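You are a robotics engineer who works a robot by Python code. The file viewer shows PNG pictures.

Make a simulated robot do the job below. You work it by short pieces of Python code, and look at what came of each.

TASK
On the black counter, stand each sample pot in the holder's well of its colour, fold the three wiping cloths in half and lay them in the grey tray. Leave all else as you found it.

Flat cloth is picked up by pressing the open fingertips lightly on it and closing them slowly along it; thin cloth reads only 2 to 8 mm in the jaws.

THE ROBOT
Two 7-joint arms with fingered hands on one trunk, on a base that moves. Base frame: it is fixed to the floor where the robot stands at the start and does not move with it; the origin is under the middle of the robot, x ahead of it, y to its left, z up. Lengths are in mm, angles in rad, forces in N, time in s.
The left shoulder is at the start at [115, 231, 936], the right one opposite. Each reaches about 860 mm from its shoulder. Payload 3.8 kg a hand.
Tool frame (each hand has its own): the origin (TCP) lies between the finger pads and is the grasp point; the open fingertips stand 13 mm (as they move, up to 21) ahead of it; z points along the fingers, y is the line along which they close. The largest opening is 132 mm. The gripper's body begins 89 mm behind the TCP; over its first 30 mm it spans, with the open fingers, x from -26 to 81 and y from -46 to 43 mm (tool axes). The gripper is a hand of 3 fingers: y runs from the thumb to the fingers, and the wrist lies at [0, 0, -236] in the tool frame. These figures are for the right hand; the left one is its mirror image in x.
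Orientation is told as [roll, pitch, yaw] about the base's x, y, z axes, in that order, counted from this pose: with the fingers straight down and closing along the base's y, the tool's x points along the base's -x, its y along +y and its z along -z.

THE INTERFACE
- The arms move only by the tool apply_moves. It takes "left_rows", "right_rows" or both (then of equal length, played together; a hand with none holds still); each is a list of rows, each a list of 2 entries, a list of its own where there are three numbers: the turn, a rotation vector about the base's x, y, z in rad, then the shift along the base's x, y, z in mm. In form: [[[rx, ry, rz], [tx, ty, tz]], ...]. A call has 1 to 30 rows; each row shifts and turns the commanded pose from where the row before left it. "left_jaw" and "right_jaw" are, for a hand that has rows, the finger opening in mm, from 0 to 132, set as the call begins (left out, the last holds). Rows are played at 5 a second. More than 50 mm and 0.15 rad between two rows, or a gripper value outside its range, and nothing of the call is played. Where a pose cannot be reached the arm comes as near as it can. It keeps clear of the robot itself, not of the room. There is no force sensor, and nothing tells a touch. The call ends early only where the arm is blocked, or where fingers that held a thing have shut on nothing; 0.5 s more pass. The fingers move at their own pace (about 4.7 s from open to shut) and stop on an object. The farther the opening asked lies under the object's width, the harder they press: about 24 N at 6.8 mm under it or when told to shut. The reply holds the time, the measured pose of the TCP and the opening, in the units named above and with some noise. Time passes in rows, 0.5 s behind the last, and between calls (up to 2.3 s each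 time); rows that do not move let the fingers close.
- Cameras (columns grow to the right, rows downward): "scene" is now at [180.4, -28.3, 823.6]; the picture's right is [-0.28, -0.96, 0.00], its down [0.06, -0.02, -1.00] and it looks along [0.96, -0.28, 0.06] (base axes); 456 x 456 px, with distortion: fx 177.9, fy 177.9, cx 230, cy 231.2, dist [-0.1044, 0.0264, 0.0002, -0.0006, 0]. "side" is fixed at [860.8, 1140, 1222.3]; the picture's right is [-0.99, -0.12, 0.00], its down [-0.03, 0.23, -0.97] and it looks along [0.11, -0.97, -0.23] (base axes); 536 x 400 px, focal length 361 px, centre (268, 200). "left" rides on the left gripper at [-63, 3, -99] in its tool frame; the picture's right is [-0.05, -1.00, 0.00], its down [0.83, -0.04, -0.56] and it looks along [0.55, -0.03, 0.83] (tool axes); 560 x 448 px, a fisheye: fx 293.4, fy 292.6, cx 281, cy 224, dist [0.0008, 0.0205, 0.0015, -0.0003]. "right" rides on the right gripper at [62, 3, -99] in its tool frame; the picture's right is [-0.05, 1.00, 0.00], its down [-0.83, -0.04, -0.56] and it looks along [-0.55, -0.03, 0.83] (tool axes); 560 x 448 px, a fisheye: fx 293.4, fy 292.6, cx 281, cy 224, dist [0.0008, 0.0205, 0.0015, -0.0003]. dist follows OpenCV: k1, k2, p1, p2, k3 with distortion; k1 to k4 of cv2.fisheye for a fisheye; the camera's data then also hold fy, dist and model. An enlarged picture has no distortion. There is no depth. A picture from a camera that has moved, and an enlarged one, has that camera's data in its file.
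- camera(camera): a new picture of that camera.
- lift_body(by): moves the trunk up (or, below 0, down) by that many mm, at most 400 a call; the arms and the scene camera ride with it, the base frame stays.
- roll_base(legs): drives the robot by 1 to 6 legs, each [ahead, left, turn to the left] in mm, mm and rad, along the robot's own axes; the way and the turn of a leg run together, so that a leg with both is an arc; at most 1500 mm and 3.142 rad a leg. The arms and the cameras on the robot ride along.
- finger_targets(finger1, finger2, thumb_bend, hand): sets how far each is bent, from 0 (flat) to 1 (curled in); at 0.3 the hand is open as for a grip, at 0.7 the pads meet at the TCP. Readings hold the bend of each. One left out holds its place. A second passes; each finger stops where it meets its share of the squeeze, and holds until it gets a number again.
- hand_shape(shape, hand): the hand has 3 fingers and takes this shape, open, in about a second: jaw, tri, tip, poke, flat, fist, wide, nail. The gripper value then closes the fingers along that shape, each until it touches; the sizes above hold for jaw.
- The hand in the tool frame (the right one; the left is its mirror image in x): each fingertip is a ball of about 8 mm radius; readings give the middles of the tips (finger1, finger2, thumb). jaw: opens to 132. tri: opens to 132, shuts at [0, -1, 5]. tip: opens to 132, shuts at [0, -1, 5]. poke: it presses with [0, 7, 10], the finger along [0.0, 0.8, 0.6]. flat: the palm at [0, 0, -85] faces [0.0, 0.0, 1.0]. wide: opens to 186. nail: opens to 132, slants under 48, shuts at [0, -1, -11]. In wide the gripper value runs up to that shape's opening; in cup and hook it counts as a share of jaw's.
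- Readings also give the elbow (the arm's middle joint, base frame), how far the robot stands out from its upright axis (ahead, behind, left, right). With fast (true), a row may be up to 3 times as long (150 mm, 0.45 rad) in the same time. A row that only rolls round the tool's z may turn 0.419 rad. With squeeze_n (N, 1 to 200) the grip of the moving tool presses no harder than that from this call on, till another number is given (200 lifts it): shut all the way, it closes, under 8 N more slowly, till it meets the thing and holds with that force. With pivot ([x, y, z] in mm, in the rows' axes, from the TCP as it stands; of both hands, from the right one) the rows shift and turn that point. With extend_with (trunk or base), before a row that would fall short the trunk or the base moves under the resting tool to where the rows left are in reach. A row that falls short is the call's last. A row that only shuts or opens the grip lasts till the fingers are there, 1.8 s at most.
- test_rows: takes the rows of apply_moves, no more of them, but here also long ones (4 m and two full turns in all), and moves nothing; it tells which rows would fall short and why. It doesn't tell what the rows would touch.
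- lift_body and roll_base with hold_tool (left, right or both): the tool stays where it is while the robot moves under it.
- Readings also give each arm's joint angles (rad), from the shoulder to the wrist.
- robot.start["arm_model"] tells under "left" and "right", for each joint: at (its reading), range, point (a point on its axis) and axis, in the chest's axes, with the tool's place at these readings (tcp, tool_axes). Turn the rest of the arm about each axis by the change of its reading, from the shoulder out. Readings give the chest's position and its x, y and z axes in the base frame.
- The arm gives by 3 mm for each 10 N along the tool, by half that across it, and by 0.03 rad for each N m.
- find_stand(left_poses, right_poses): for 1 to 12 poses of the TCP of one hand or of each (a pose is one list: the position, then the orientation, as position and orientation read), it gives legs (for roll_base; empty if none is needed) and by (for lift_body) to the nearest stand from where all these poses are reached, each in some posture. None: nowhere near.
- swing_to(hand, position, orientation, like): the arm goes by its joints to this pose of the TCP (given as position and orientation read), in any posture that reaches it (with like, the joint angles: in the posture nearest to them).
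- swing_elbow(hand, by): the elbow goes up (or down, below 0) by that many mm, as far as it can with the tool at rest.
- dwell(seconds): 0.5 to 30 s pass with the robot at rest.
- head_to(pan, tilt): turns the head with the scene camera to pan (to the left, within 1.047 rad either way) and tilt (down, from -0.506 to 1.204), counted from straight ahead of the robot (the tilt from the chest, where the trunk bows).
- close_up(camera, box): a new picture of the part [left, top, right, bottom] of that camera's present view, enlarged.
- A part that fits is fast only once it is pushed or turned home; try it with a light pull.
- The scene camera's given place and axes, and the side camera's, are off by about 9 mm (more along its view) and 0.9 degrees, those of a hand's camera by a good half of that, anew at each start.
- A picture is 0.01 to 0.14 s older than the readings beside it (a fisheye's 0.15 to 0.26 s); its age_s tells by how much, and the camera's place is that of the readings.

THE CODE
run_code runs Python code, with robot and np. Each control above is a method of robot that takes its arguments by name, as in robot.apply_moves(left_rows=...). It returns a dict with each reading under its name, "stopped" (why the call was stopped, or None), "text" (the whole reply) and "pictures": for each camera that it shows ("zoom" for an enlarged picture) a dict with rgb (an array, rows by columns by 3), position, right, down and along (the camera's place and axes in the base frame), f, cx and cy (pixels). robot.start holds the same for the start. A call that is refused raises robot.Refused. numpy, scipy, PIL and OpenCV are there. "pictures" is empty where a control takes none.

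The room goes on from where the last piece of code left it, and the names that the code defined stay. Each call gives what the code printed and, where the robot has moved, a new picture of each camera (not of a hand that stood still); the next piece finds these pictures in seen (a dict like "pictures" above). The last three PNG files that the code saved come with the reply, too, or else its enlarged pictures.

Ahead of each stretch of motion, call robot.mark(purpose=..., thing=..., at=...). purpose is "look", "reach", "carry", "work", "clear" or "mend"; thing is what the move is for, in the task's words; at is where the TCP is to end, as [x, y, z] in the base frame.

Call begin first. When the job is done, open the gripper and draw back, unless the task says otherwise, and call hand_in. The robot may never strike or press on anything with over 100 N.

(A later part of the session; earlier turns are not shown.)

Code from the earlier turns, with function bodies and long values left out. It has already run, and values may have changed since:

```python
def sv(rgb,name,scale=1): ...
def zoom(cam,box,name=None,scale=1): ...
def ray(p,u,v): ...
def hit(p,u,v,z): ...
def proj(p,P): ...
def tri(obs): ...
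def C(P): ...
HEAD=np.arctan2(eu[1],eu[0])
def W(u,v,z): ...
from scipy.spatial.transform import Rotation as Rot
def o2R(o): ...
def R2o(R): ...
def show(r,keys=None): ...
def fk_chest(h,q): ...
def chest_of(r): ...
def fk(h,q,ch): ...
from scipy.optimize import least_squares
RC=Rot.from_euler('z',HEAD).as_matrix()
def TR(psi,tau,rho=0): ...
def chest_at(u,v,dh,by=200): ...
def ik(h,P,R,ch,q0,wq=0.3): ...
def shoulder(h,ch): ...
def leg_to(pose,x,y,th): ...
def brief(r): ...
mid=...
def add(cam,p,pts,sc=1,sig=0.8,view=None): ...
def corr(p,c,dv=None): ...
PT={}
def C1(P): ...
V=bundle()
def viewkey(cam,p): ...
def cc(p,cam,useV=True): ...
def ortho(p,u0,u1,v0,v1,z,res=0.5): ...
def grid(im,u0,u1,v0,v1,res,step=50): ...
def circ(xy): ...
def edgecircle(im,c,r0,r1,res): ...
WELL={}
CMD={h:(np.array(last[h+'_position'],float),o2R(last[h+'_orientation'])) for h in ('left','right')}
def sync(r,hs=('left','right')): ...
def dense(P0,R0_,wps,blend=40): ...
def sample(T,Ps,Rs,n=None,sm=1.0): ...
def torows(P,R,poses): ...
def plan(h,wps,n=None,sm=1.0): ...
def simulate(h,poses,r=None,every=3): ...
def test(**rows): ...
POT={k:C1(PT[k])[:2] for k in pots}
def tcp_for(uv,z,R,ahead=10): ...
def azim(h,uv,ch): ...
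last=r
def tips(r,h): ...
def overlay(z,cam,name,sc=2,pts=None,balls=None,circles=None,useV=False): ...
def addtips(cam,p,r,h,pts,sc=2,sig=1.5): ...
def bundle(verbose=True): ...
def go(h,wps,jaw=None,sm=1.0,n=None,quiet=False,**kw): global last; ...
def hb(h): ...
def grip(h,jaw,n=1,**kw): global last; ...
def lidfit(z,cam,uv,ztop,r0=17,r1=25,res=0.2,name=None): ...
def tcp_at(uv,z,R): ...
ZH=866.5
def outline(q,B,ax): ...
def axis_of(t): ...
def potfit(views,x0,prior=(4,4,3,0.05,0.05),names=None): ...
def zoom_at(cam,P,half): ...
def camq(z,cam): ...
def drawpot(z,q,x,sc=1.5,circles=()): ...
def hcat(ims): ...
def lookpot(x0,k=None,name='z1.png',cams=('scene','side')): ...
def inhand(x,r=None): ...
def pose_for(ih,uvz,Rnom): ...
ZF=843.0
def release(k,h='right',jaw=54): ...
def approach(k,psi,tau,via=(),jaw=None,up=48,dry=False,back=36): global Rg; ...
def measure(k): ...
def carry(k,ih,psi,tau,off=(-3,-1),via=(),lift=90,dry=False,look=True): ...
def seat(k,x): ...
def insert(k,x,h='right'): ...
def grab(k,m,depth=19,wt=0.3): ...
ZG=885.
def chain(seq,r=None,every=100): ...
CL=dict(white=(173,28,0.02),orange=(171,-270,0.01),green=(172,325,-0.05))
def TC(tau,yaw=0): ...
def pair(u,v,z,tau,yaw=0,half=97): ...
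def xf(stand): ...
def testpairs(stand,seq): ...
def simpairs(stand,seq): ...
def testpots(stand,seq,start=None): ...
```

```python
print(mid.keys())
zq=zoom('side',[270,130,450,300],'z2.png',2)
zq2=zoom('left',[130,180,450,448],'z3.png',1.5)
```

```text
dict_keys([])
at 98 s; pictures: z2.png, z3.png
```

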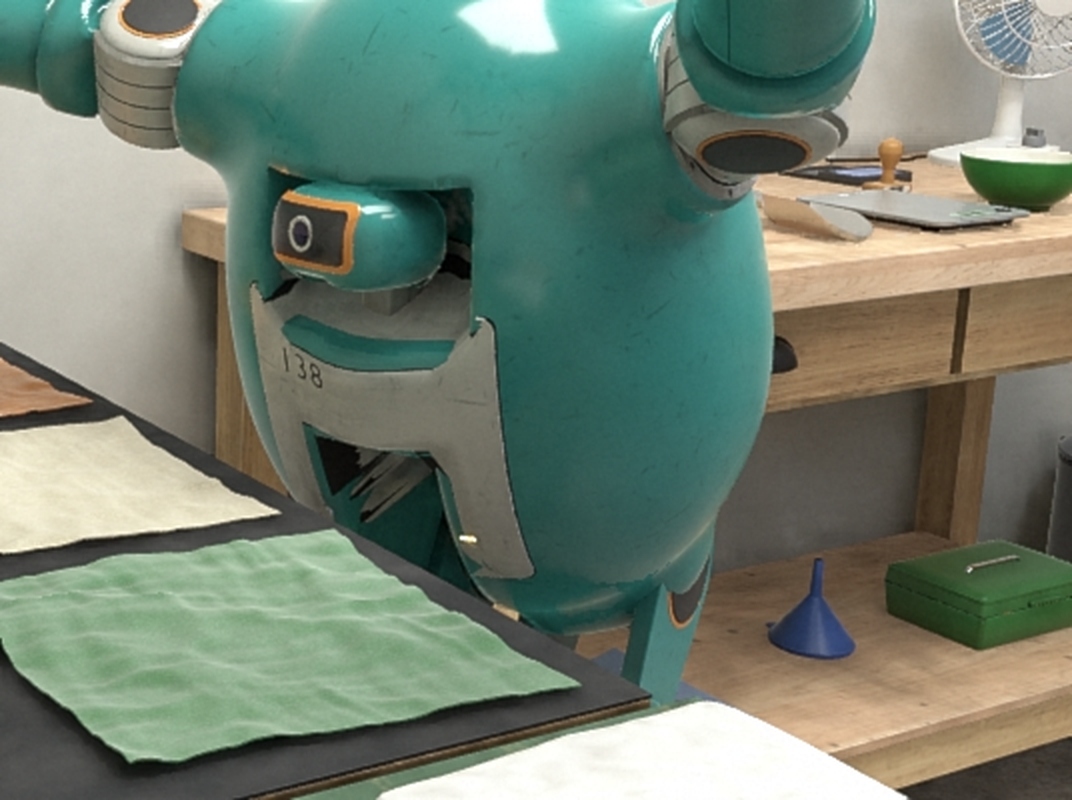

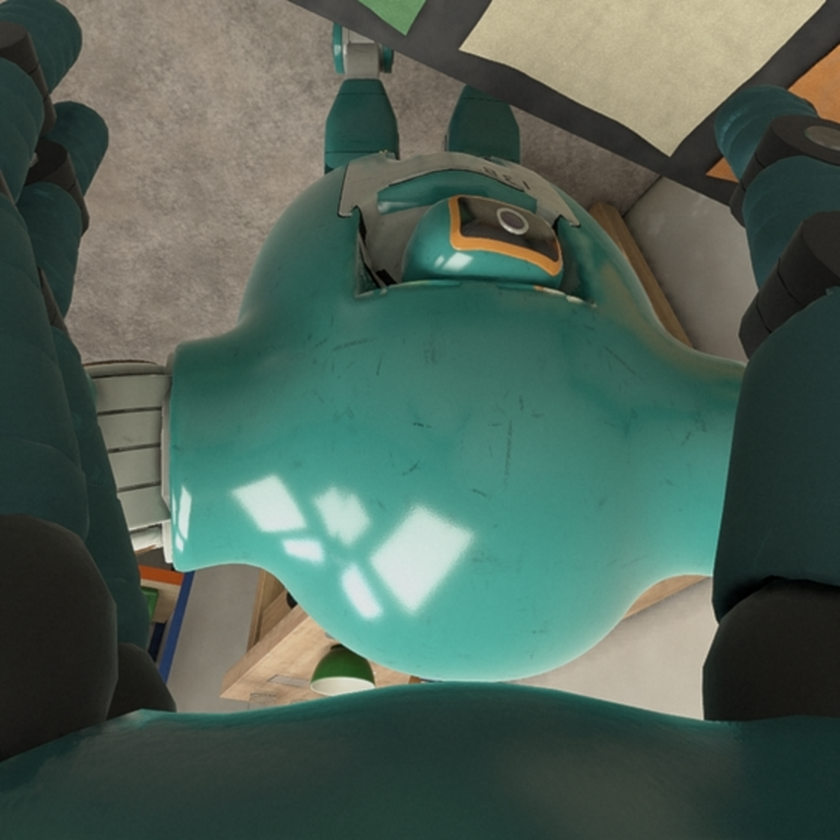

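```python
P0,R0c=CMD['right']
go('right',[(P0+[0,0,70],R0c,22)])
T=W(-177,10,0)
robot.mark(purpose='reach',thing='red sample pot',at=[float(v) for v in W(*POT['red'],890)])
r=robot.roll_base(legs=[leg_to(last['robot x, y, heading'],T[0],T[1],HEAD-0.2)]);last=r;brief(r);sync(r)
```

```text
t 99.8 right [377.7 -29.1 968.6] err [0.4 1.4 0.2] [ 0.002 -0.    -0.003] w 54.3 q [1.583, 1.721, -1.052, 2.065, 1.798, -1.253, 1.63] elb [ 200. -352. 1193.] tips [[12.3, 34.7, 4.2], [-11.9, 35.6, 5.0], [0.3, -36.8, 3.6]] chest [767.4, -117.6, 1116.6]
t 102.1 stopped None
left [ 201.   -1. 1218.] [1102.1    6.  1217.8] [-0.007, -0.004, 0.391] w 131.9 q [2.41, 0.908, -1.012, 1.639, -0.949, 2.012, -0.063] elb [ 211.  263. 1309.]
right [ 227. -380.  968.] [1332.7 -296.5  968.2] [-0.005, 0.3, -2.051] w 54.3 q [1.581, 1.723, -1.054, 2.066, 1.798, -1.251, 1.63] elb [-100. -550. 1193.]
base [782.5, -195.8, 0.395] [-177.    7.] -0.188 out [520.0, 280.0, 400.0, 610.0] travel [-414.0, 67.0]
at 102 s; pictures: scene, right, left, side
```

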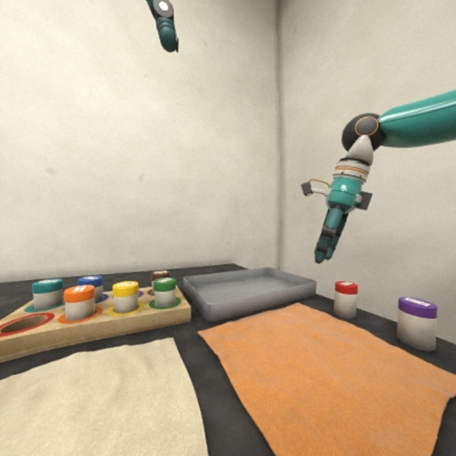

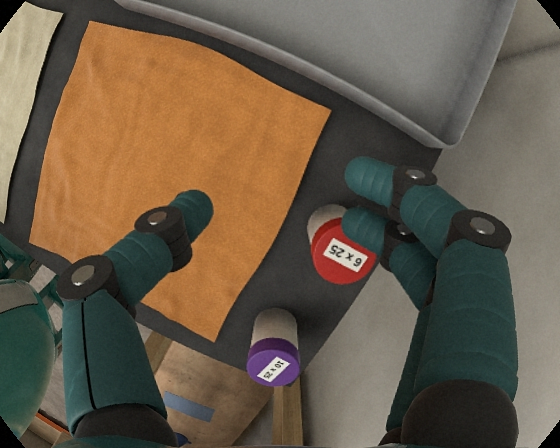

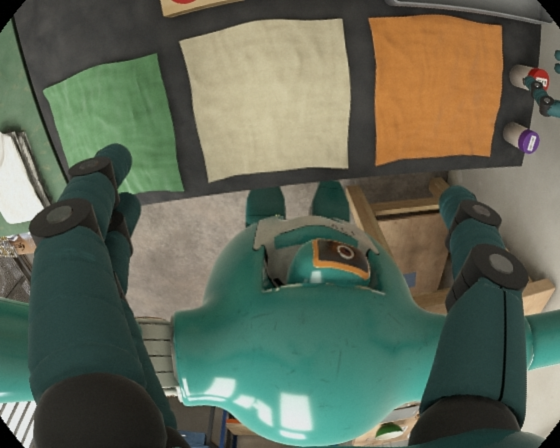

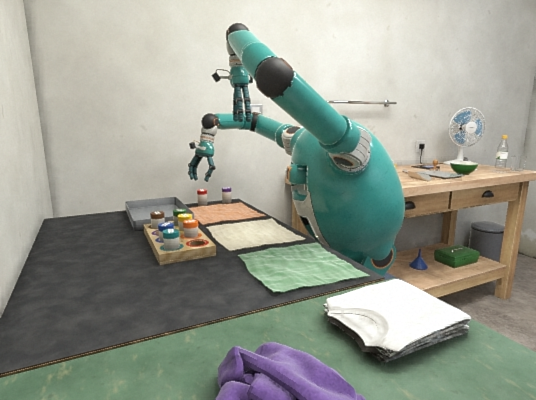

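```python
seen3=dict(seen)
d1=zoom('left',[30,0,300,220],'z1.png',2)
d2=zoom('left',[280,0,550,220],'z2.png',2)
d3=zoom('scene',[0,230,220,390],'z3.png',2)
d4=zoom('right',[20,0,460,400])
```

```text
at 102 s; pictures: z1.png, z2.png, z3.png
```

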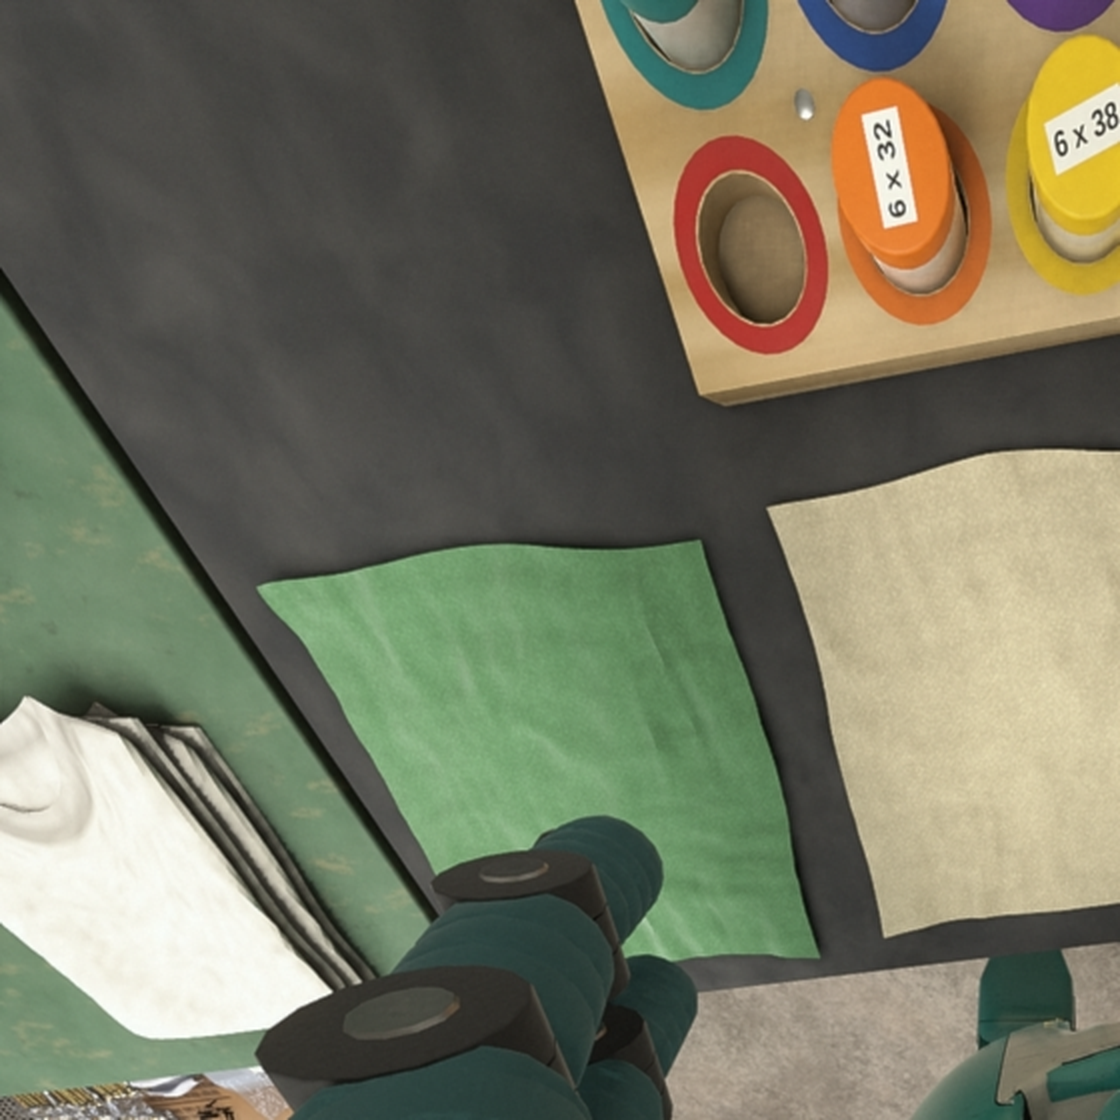

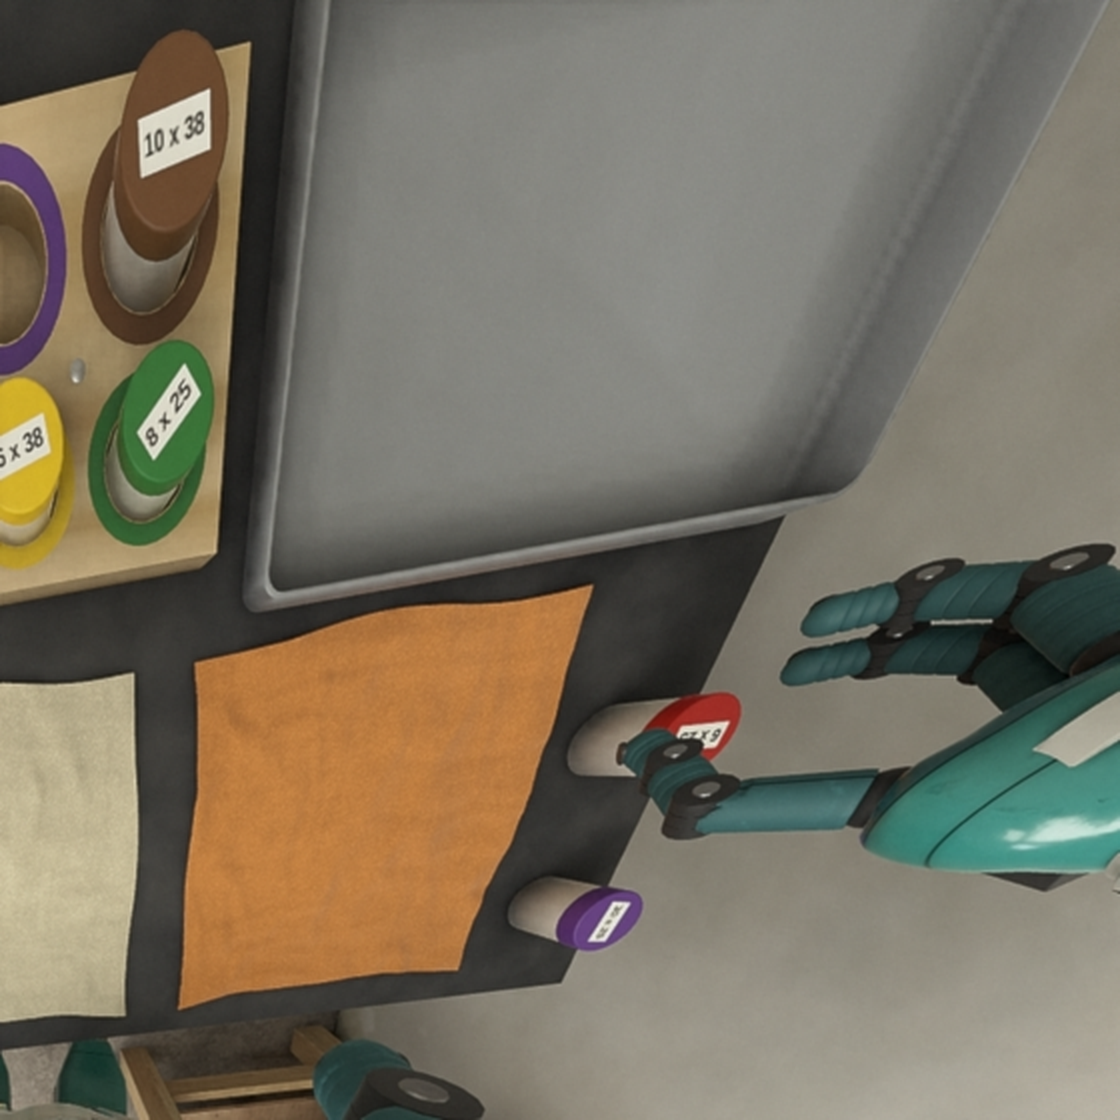

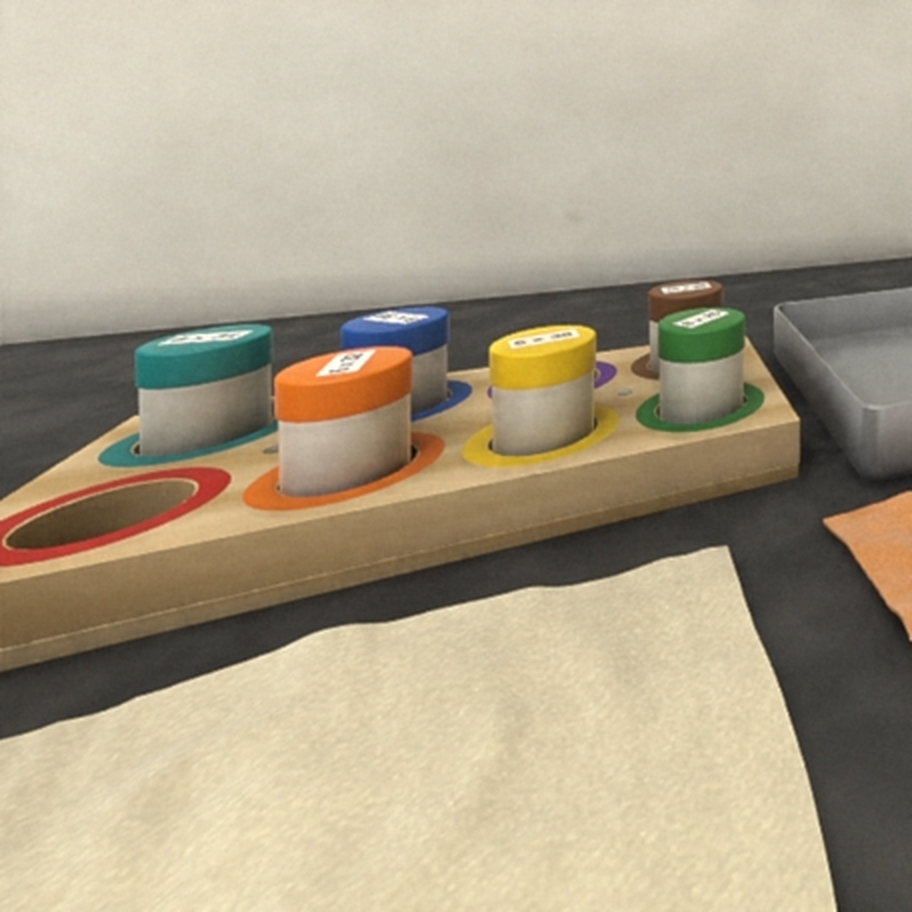

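```python
robot.mark(purpose='look',thing='holder and grey tray',at=[float(v) for v in CMD['right'][0]])
last=robot.head_to(pan=-0.05,tilt=0.35)
def go2(wl,wr,jl=None,jr=None,sm=1.0,dry=False,quiet=False,**kw):
    global last
    D={h:dense(*CMD[h],w) for h,w in (('left',wl),('right',wr))}
    if len(wl)==len(wr):
        dt=np.maximum(np.diff(D['left'][0]),np.diff(D['right'][0]));T=np.r_[0,np.cumsum(dt)]
        D={h:(T,)+D[h][1:] for h in D}
    n=max(int(np.ceil(D[h][0][-1]+2*sm-1e-6)) for h in D)
    poses={h:sample(*D[h],n=n,sm=sm) for h in D};rows={h:torows(*CMD[h],poses[h]) for h in D}
    t=robot.test_rows(left_rows=rows['left'][:30],right_rows=rows['right'][:30])
    if dry or 'every row' not in t['text']: print(n,t['text']);return None
    for i in range(0,n,30):
        a=dict(left_rows=rows['left'][i:i+30],right_rows=rows['right'][i:i+30])
        if i==0 and jl is not None: a['left_jaw']=jl
        if i==0 and jr is not None: a['right_jaw']=jr
        r=robot.apply_moves(**a,**kw);last=r
        if r['stopped'] or 'short' in r['text']: print(r['text']);sync(r);return r
        for h in D: CMD[h]=poses[h][min(i+30,n)-1]
    if not quiet: hb('left');hb('right')
    return r
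q=cc(d4,'right',False)
for k in ('red','purple'): print(k,POT[k],lidfit(d4,'right',POT[k],904,r0=15,r1=27))
POT['red']=lidfit(d4,'right',POT['red'],904,r0=15,r1=27)[0];POT['purple']=lidfit(d4,'right',POT['purple'],904,r0=15,r1=27)[0]
Rg=TR(0.5,0.3,np.pi);g=tcp_at(POT['red'],ZG,Rg)
LW=(W(235,310,965),TC(0.15))
robot.mark(purpose='reach',thing='red sample pot',at=[float(v) for v in g])
r=go2([(*LW,45)],[(g+[0,0,38],Rg,45)],jl=64,jr=58)
if r: m=measure('red')
```

```text
red [ 210.8 -438.7] (array([ 218.614, -437.897]), np.float64(20.556173916212213), np.float64(0.2777777777777778))
purple [  98.  -439.9] (array([  90.546, -440.206]), np.float64(21.927331003264566), np.float64(0.5666666666666667))
t 106.3 left [234.9 310.7 965. ] err [-0.1  0.7  0. ] [ 0.005  0.004 -0.001] w 63.5 q [1.768, 2.089, -1.283, 2.4, -1.367, 1.356, -2.21] elb [  -2.  527. 1228.] tips [[-12.5, 39.7, 4.4], [12.3, 40.3, 4.9], [-0.3, -40.6, 3.5]] chest [809.3, -182.6, 1116.9]
t 106.3 right [ 216.8 -437.6  927.3] err [ 0.4 -0.8 -0.5] [0.003 0.003 0.   ] w 57.4 q [1.452, 1.812, -1.11, 1.995, 1.819, -1.114, 1.431] elb [-129. -552. 1195.] tips [[12.0, 37.2, 5.1], [-12.7, 36.2, 5.1], [-0.3, -37.9, 3.6]] chest [809.3, -182.6, 1116.9]
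red lid [ 216.9 -439.7] top 890.4 21.41 0.28 prior [ 218.614 -437.897]
at 106 s; pictures: scene, right, left, side, z1.png
```

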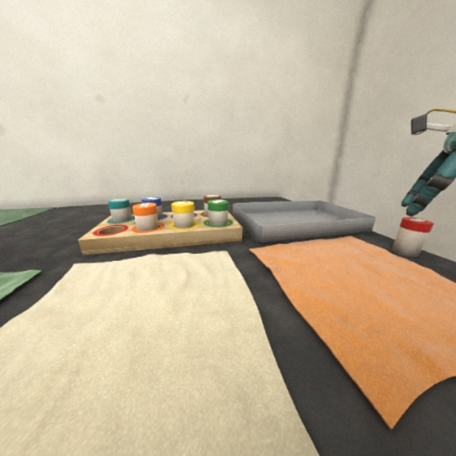

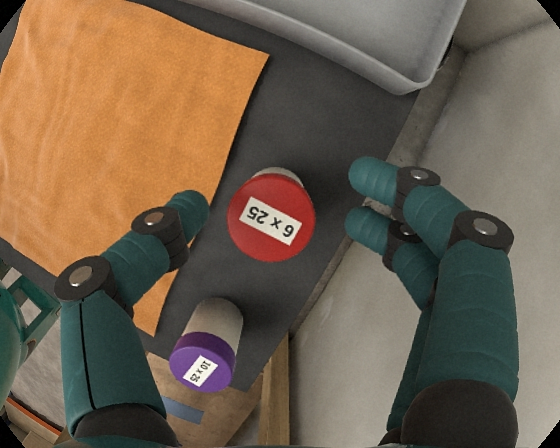

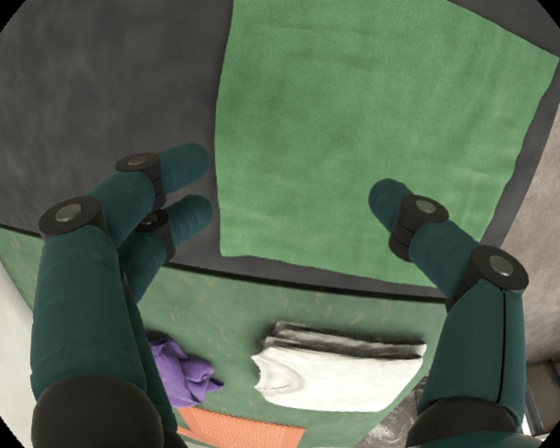

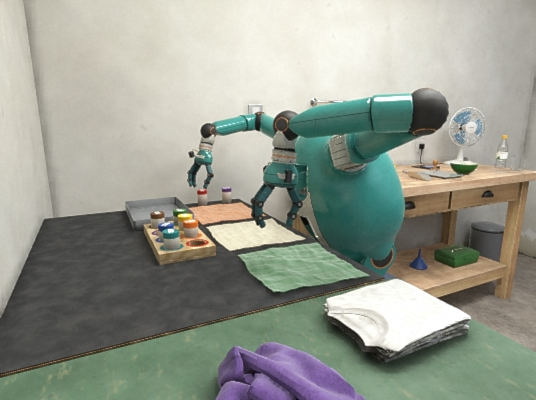

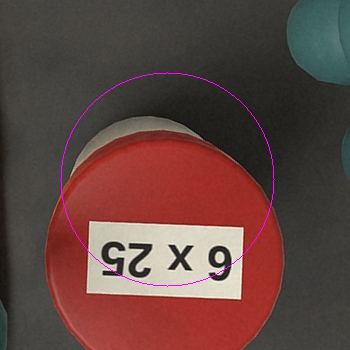

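```python
POT['red']=np.array([206.,-439.5]);m=measure('red')
z=zoom_at('right',W(92,-440,904),100);print(lidfit(z,'right',(92,-441),904,r0=17,r1=26,name='z2.png'))
e1=zoom('scene',[60,170,260,280]);SCV=viewkey('scene',e1);V[SCV]=np.zeros(6)
overlay(e1,'scene','z3.png',2,pts=[PT[k] for k in ('Hr','Hr0','Hg','Hg0','Ht','Hb','S1','S2','wL','wR','oL')],circles=[(W(*WELL[k],ZH),22.3) for k in ('red','purple')])
```

```text
red lid [ 206.1 -437.7] top 906.7 21.51 0.82 prior [ 206.  -439.5]
(array([  90.508, -439.885]), np.float64(21.710852713095843), np.float64(0.9111111111111111))
at 106 s; pictures: z1.png, z2.png, z3.png
```

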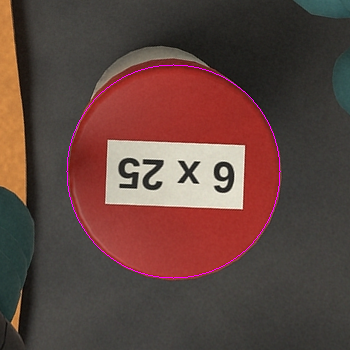

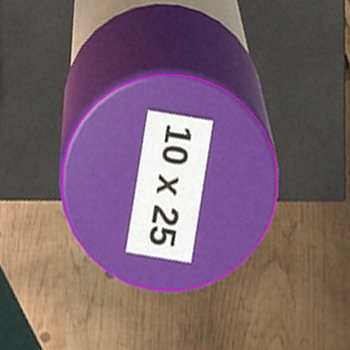

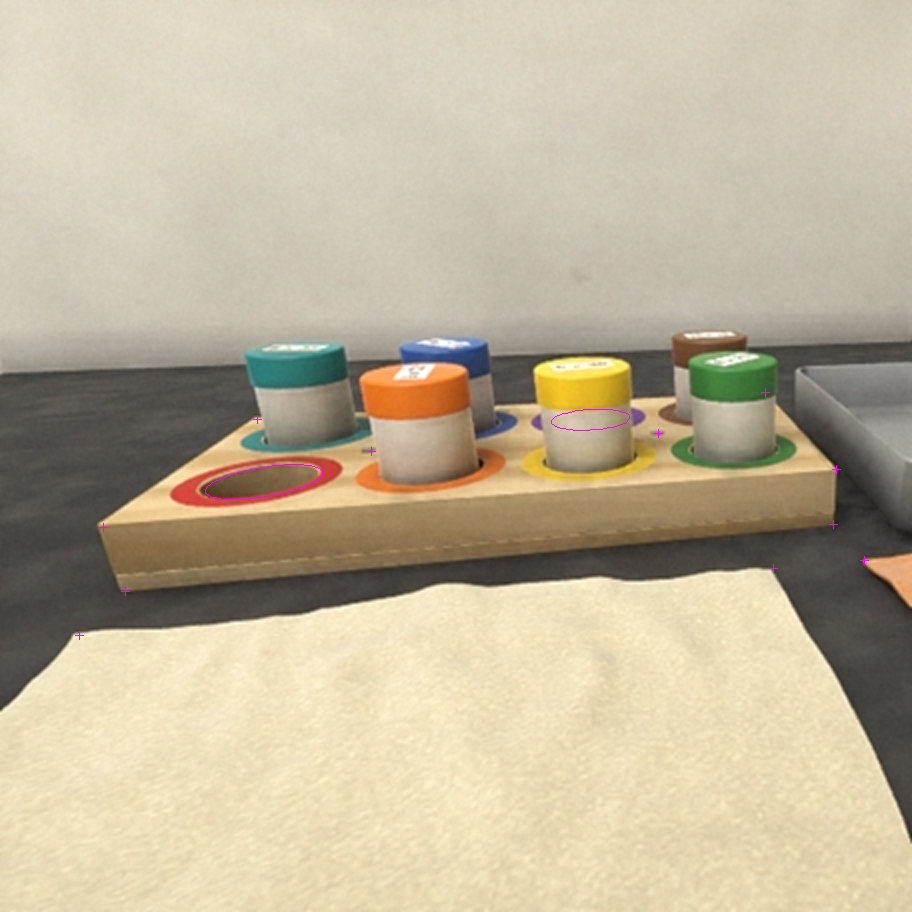

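```python
def fitview(z,cam,pts,sc=2):
    P=np.array([PT[k] for k in pts]);px=(np.array(list(pts.values()))+.5)/sc-.5
    o=least_squares(lambda d:np.r_[((proj(corr(z,cam,d),P)-px)/0.7).ravel(),d/np.array([2,2,2,.005,.005,.005])],np.zeros(6),x_scale=[1,1,1,.003,.003,.003])
    print('view',o.x[:3]@RC,o.x[3:]@RC*1000,'rms px',np.sqrt(np.mean((o.fun[:-6]*.7)**2)));return o.x
V[SCV]=fitview(e1,'scene',dict(Hr=(99,524),Hr0=(121,591),Hg=(836,469),Hg0=(832,524),S1=(657,433),S2=(368,451),wL=(75,633),wR=(773,569),oL=(865,560)))
POT['purple']=np.array([91.,-439.9])
ih=grab('red',(np.array([205.9,-437.8]),905.5),wt=0.6)
x=carry('red',ih,0.7,0.3,off=(-3,-1),lift=100)
```

```text
view [ 0.678  0.69  -0.827] [-3.515 -1.27  -1.787] rms px 0.4272773168886047
t 109.5 right [ 203.4 -436.3  891.4] err [-0.  -0.1  0.1] [0.003 0.003 0.   ] w 37.2 q [1.375, 1.826, -1.148, 2.047, 1.763, -1.004, 1.447] elb [-135. -553. 1192.] tips [[11.5, 26.5, 5.5], [-12.1, 27.4, 5.2], [1.0, -26.3, 3.0]] chest [809.4, -182.6, 1116.9]
lid moved [-1.1  0.6] 21.45 0.91
t 114.8 right [378.6 115.4 927.3] err [ 0.6  0.1 -0.1] [ 0.    -0.005 -0.002] w 36.5 q [2.037, 0.175, -1.253, 1.068, 1.466, -1.342, 2.014] elb [ 173. -187. 1139.] tips [[11.5, 26.5, 5.5], [-12.1, 27.4, 5.2], [1.0, -26.3, 3.0]] chest [809.6, -182.4, 1116.1]
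pot bottom [383.2 114.5 874.1] tilt [-0.001 -0.005] fit 0.87 ('off well', array([ 0.5, -1.3]))
at 115 s; pictures: scene, right, side, z3.png, z1.png
```

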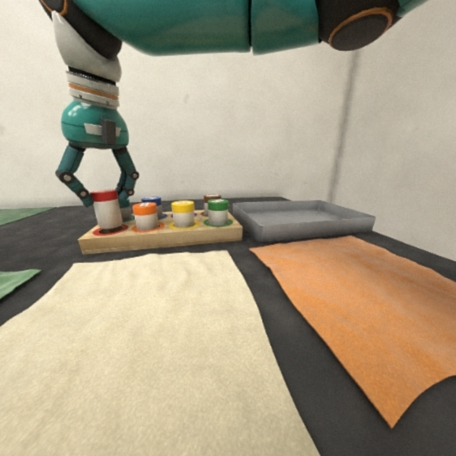

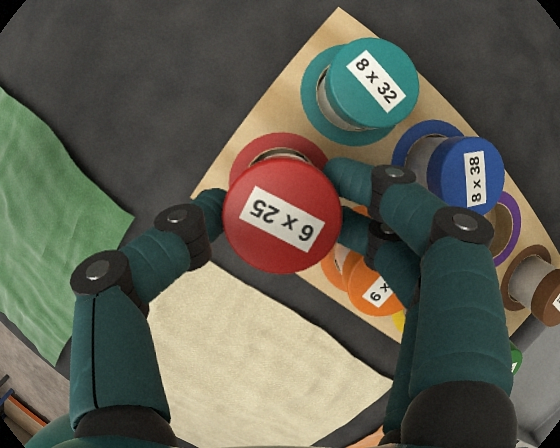

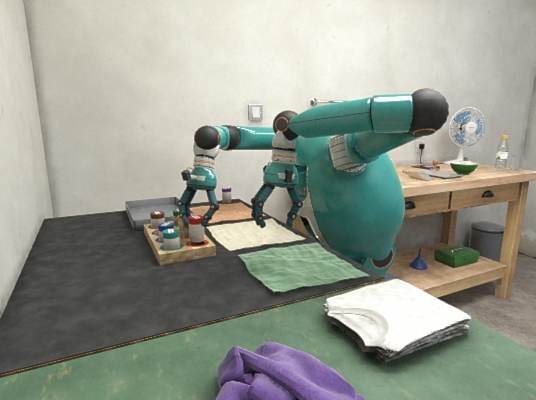

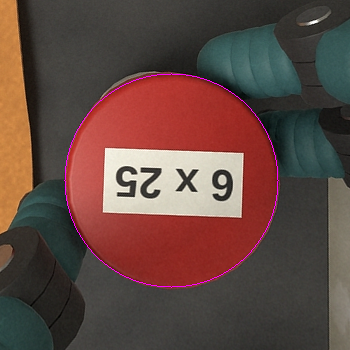

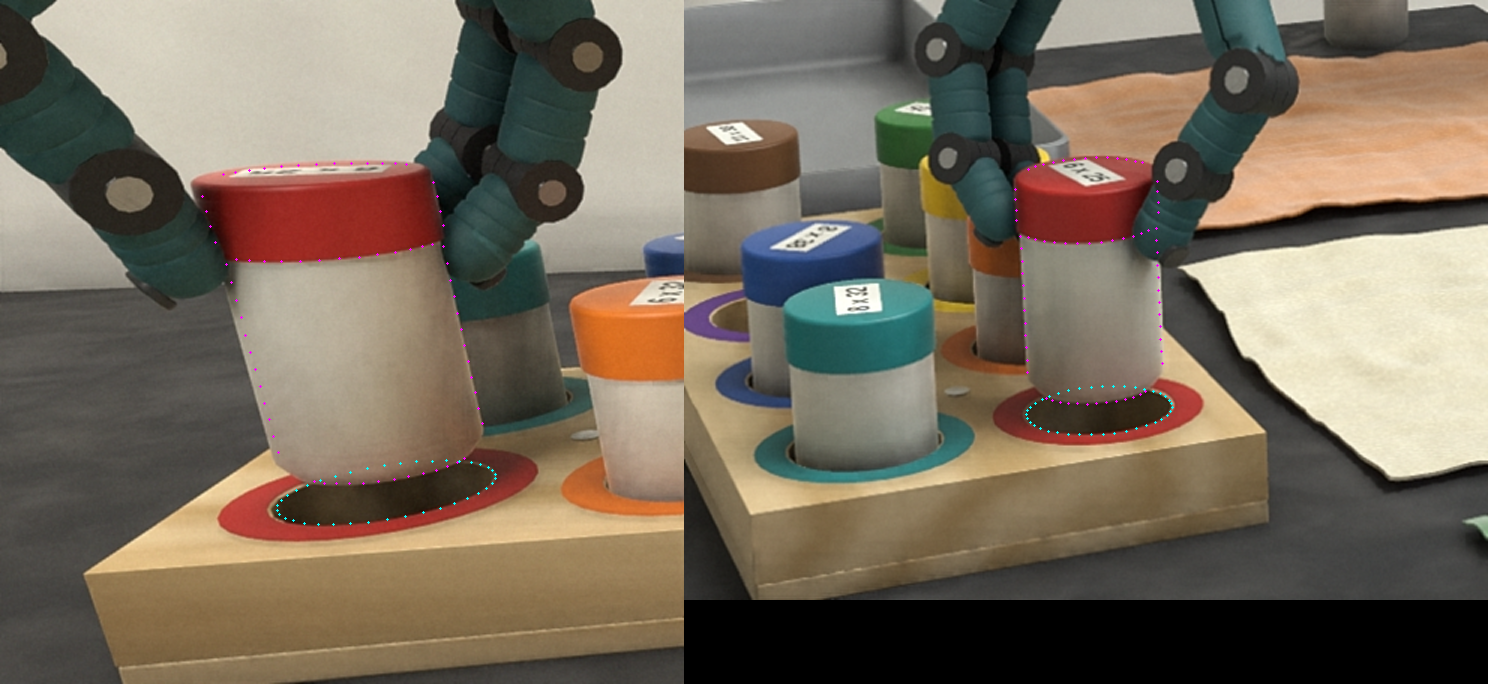

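```python
def insert(k,x,h='right'):
    P,R=CMD[h];B=W(*x[:3]);t=np.array(x[3:])-[-0.003,-0.008]
    dR=Rot.from_rotvec(np.cross(axis_of(t),[0,0,1])).as_matrix() if np.hypot(*t)>0.018 else np.eye(3)
    dR=Rot.from_euler('z',YAW).as_matrix()@dR
    off=dR@(P-B);R2=dR@R
    return go(h,[(W(*WELL[k],x[2]-4)+off,R2,4),(W(*WELL[k],ZF+0.3)+off,R2,7)],sm=0.5)
YAW=0.25;x[1]+=0.5
if seat('red',x):
    release('red',jaw=49)
    YAW=0
    m=approach('purple',0.6,0.2,up=55,back=38,jaw=None,dry=True)
```

```text
t 116.5 right [377.9 115.3 897.1] err [0.4 0.5 0.5] [ 0.003 -0.005 -0.004] w 36.5 q [1.963, 0.168, -1.236, 1.037, 1.477, -1.306, 1.712] elb [ 173. -191. 1115.] tips [[11.5, 26.5, 5.5], [-12.1, 27.4, 5.2], [1.0, -26.3, 3.0]] chest [809.6, -182.4, 1116.1]
pot bottom [383.9 116.4 844.3] tilt [-0.009 -0.033] fit 0.82 ('off well', array([1.2, 0.7]))
seated True
t 117.6 right [377.7 114.2 895.5] err [ 0.2 -0.6 -1.1] [ 0.002 -0.004 -0.006] w 49.0 q [1.962, 0.169, -1.237, 1.04, 1.475, -1.306, 1.714] elb [ 174. -192. 1115.] tips [[12.7, 31.4, 4.6], [-12.0, 31.6, 5.2], [0.0, -32.5, 3.6]] chest [809.6, -182.4, 1116.1]
21 every row is in reach
right fingertips at the last pose, as now bent (base frame): [[1285.0, -421.0, 924.0], [1276.0, -443.0, 920.0], [1220.0, -407.0, 923.0]]
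0 [378. 115. 902.] [ 1.97  0.17 -1.23  1.03  1.48 -1.32  1.7 ] 0.0 [ 174. -191. 1118.]
3 [371. 102. 947.] [ 2.02  0.23 -1.19  1.11  1.52 -1.39  1.74] 0.0 [ 175. -206. 1142.]
6 [317.  -2. 951.] [ 1.92  0.6  -1.17  1.65  1.52 -1.43  1.97] 0.0 [ 163. -327. 1142.]
9 [ 257. -117.  950.] [ 1.81  0.97 -1.11  2.04  1.57 -1.44  2.06] 0.0 [ 107. -437. 1145.]
12 [ 197. -231.  949.] [ 1.68  1.39 -1.04  2.28  1.68 -1.39  1.96] 0.0 [   0. -523. 1162.]
15 [ 138. -345.  949.] [ 1.54  1.87 -1.05  2.37  1.83 -1.23  1.63] 0.0 [-144. -549. 1210.]
18 [  91. -436.  940.] [ 1.49  2.18 -1.21  2.31  1.93 -1.1   1.26] 0.0 [-231. -525. 1245.]
20 [  89. -439.  928.] [ 1.47  2.18 -1.24  2.31  1.91 -1.06  1.25] 0.0 [-230. -525. 1245.]
at 118 s; pictures: scene, right, side, z2.png
```

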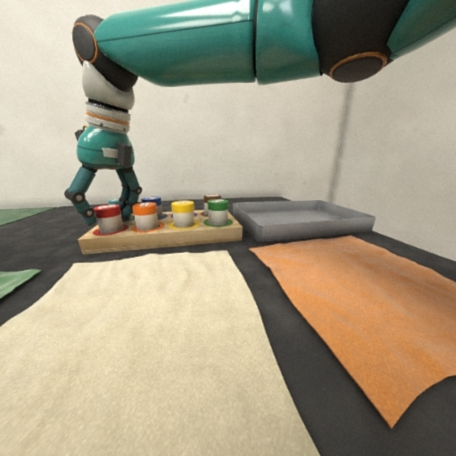

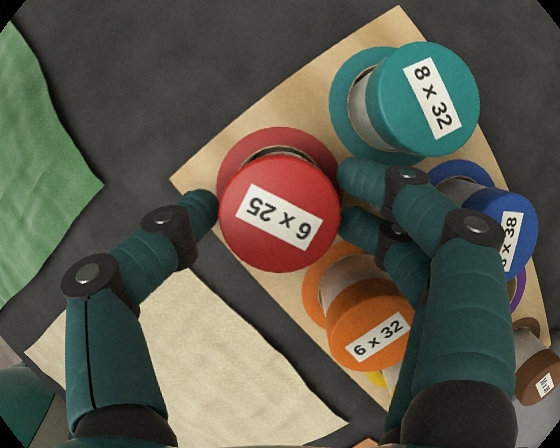

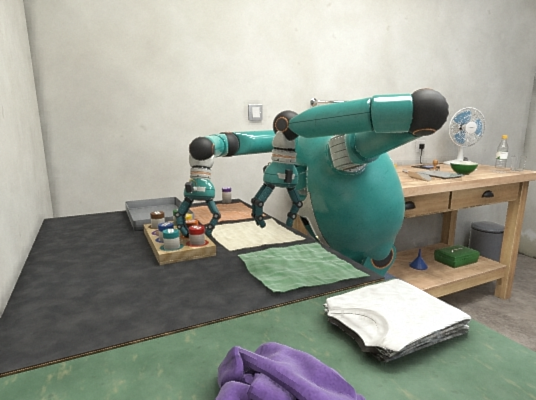

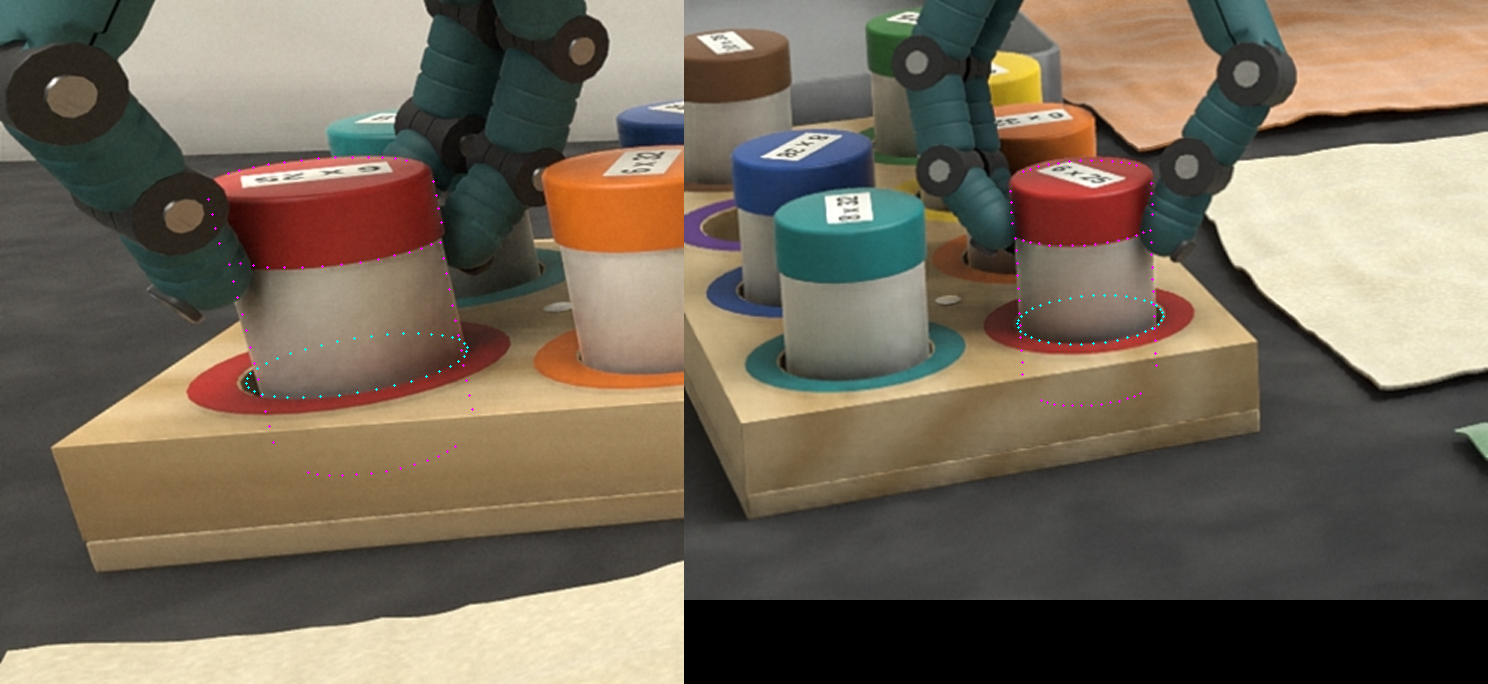

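```python
m=approach('purple',0.6,0.2,up=55,back=38,jaw=52)
```

```text
t 122.1 right [  89.9 -439.4  926.6] err [ 0.9 -0.6 -1.3] [-0.003 -0.004  0.002] w 52.4 q [1.456, 2.175, -1.234, 2.311, 1.901, -1.051, 1.255] elb [-229. -526. 1246.] tips [[12.2, 33.8, 5.0], [-12.0, 34.1, 5.1], [-0.5, -34.7, 4.8]] chest [809.5, -182.7, 1117.5]
purple lid [  92.3 -438.4] top 905.8 21.51 0.76 prior [  91.  -439.9]
at 122 s; pictures: scene, right, side, z1.png
```

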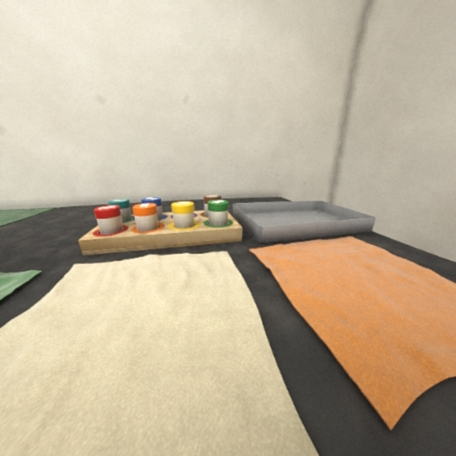

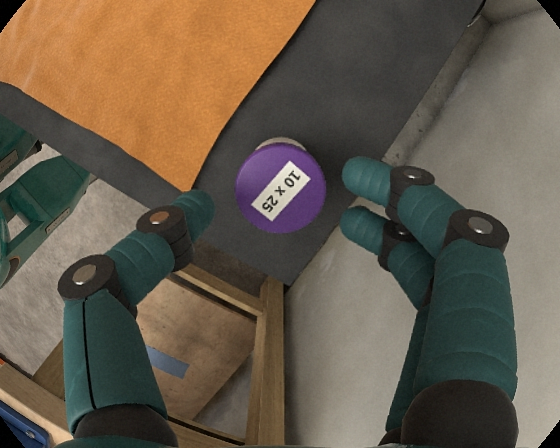

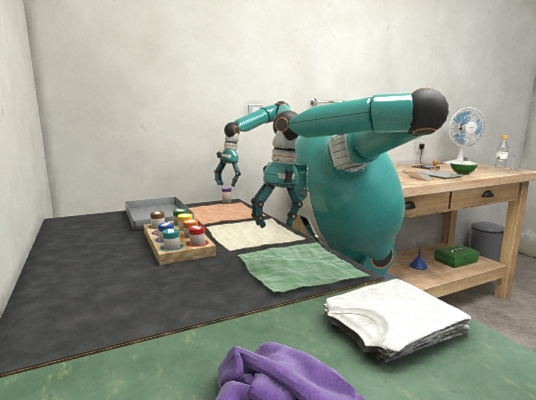

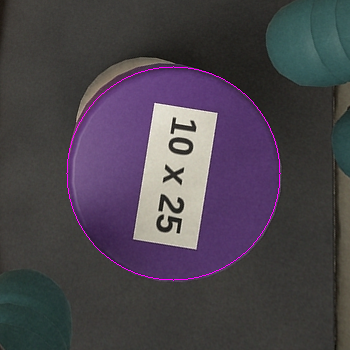

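```python
ih=grab('purple',(np.array([92.2,-438.5]),905.2),wt=0.6)
x=carry('purple',ih,0.95,0.2,off=(-3.5,-1.0),lift=102)
z=zoom('right',[60,0,500,400]);overlay(z,'right','z2.png',1.6,circles=[(W(*WELL[k],ZH),32.4) for k in WELL],pts=[PT['S1'],PT['S2'],PT['Hb']])
```

```text
t 124.9 right [  90.5 -437.1  890. ] err [ 0.8 -0.1 -1.1] [-0.003 -0.004  0.003] w 36.9 q [1.386, 2.128, -1.285, 2.325, 1.799, -0.948, 1.3] elb [-215. -531. 1240.] tips [[11.5, 25.8, 5.0], [-12.1, 25.7, 5.1], [0.2, -25.9, 3.1]] chest [809.6, -182.7, 1117.5]
lid moved [-1.2 -0. ] 22.02 0.73
t 129.8 right [451.  -28.6 925.6] err [ 0.8 -0.3 -0.7] [-0.002  0.    -0.002] w 36.1 q [1.974, 0.295, -1.164, 0.763, 1.531, -1.48, 1.309] elb [ 177. -230. 1133.] tips [[11.5, 25.8, 5.0], [-12.1, 25.7, 5.1], [0.5, -26.0, 4.6]] chest [809.6, -182.3, 1116.2]
pot bottom [456.3 -27.3 876. ] tilt [ 0.017 -0.055] fit 0.78 ('off well', array([1.5, 1.2]))
at 130 s; pictures: scene, right, side, z3.png, z1.png, z2.png
```

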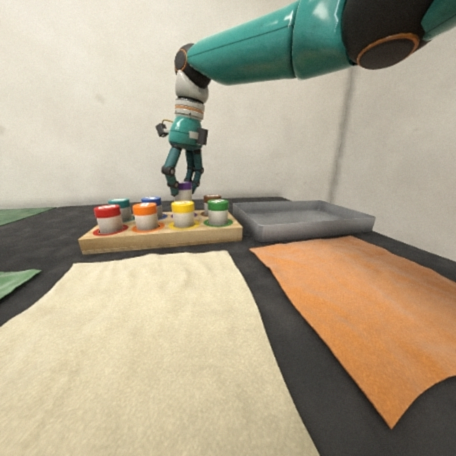

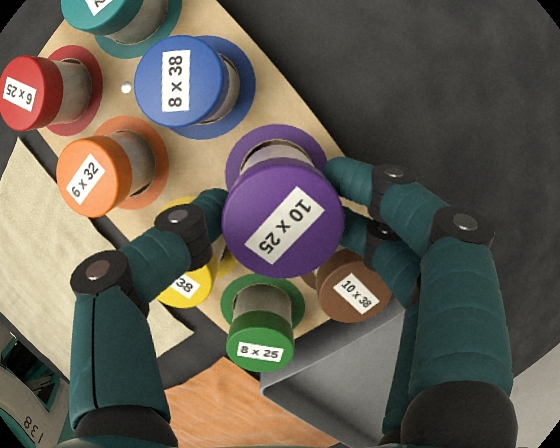

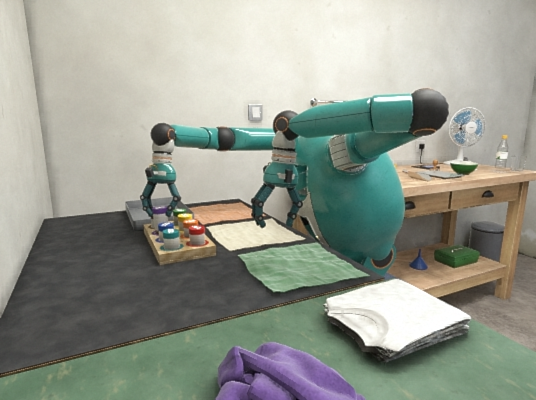

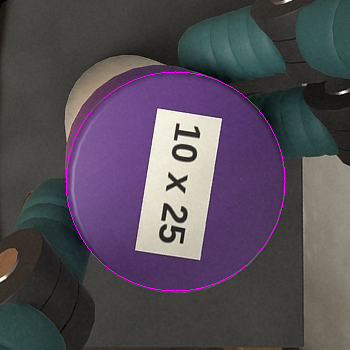

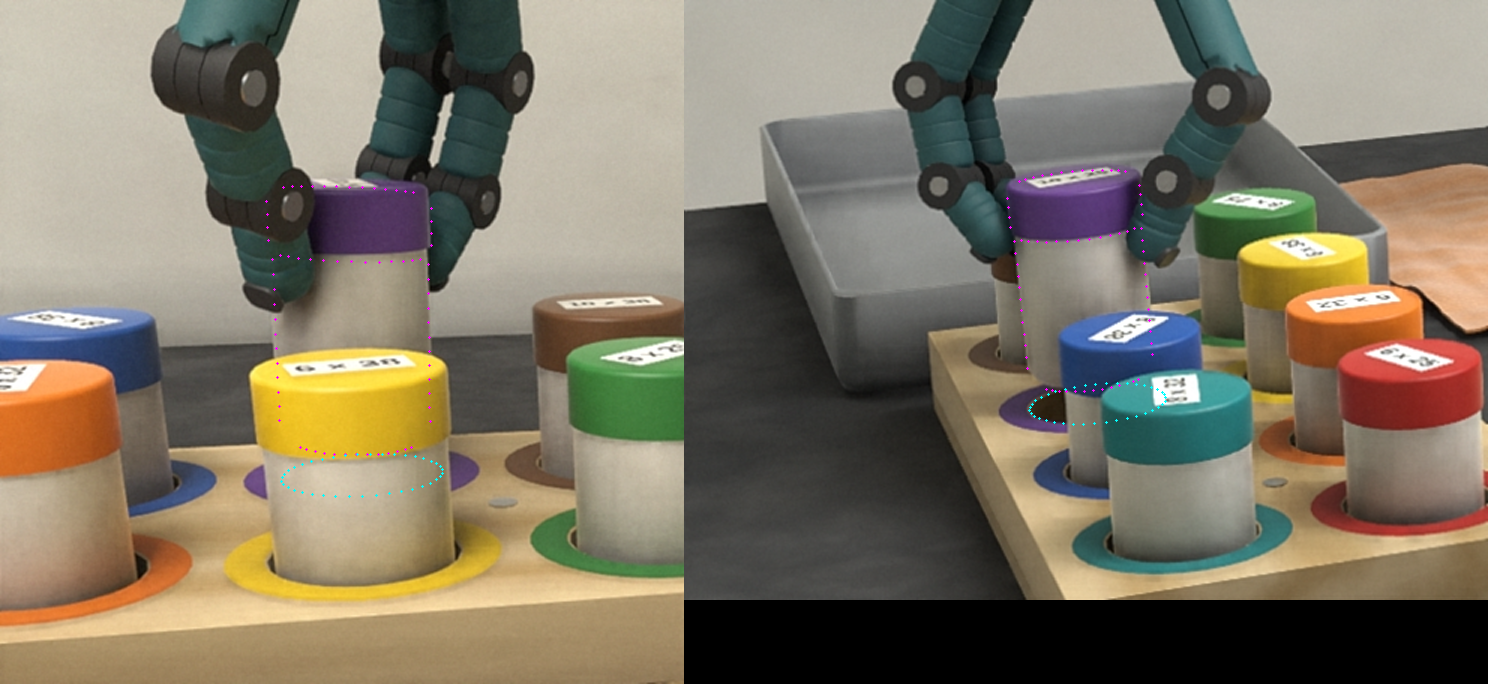

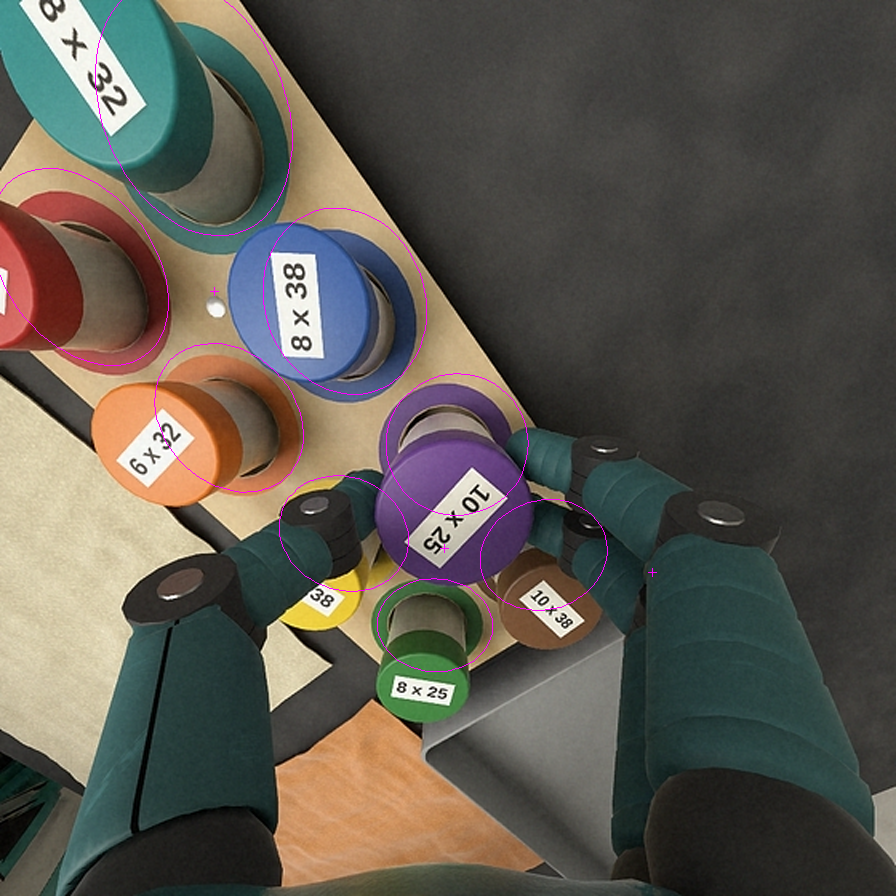

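```python
x=np.array([456.0,-27.0,876.7,0.012,-0.058])
if seat('purple',x): release('purple',jaw=49)
else: print('check')
```

```text
t 131.7 right [449.2 -27.5 892.5] err [ 1.  -0.2 -0.3] [ 0.005 -0.    -0.004] w 36.1 q [1.946, 0.281, -1.236, 0.791, 1.513, -1.426, 1.342] elb [ 176. -229. 1120.] tips [[11.5, 25.8, 5.0], [-12.1, 25.7, 5.1], [0.5, -26.0, 4.6]] chest [809.5, -182.5, 1116.5]
pot bottom [455.  -32.4 841.8] tilt [0.018 0.051] fit 0.83 ('off well', array([ 0.2, -4. ]))
seated True
t 132.8 right [449.2 -27.7 892.4] err [ 1.  -0.4 -0.4] [ 0.005 -0.    -0.004] w 48.6 q [1.944, 0.281, -1.236, 0.791, 1.513, -1.426, 1.342] elb [ 176. -229. 1120.] tips [[12.5, 31.9, 5.5], [-11.6, 32.2, 5.1], [-0.3, -33.2, 4.1]] chest [809.5, -182.4, 1116.5]
at 133 s; pictures: scene, right, side, z2.png
```

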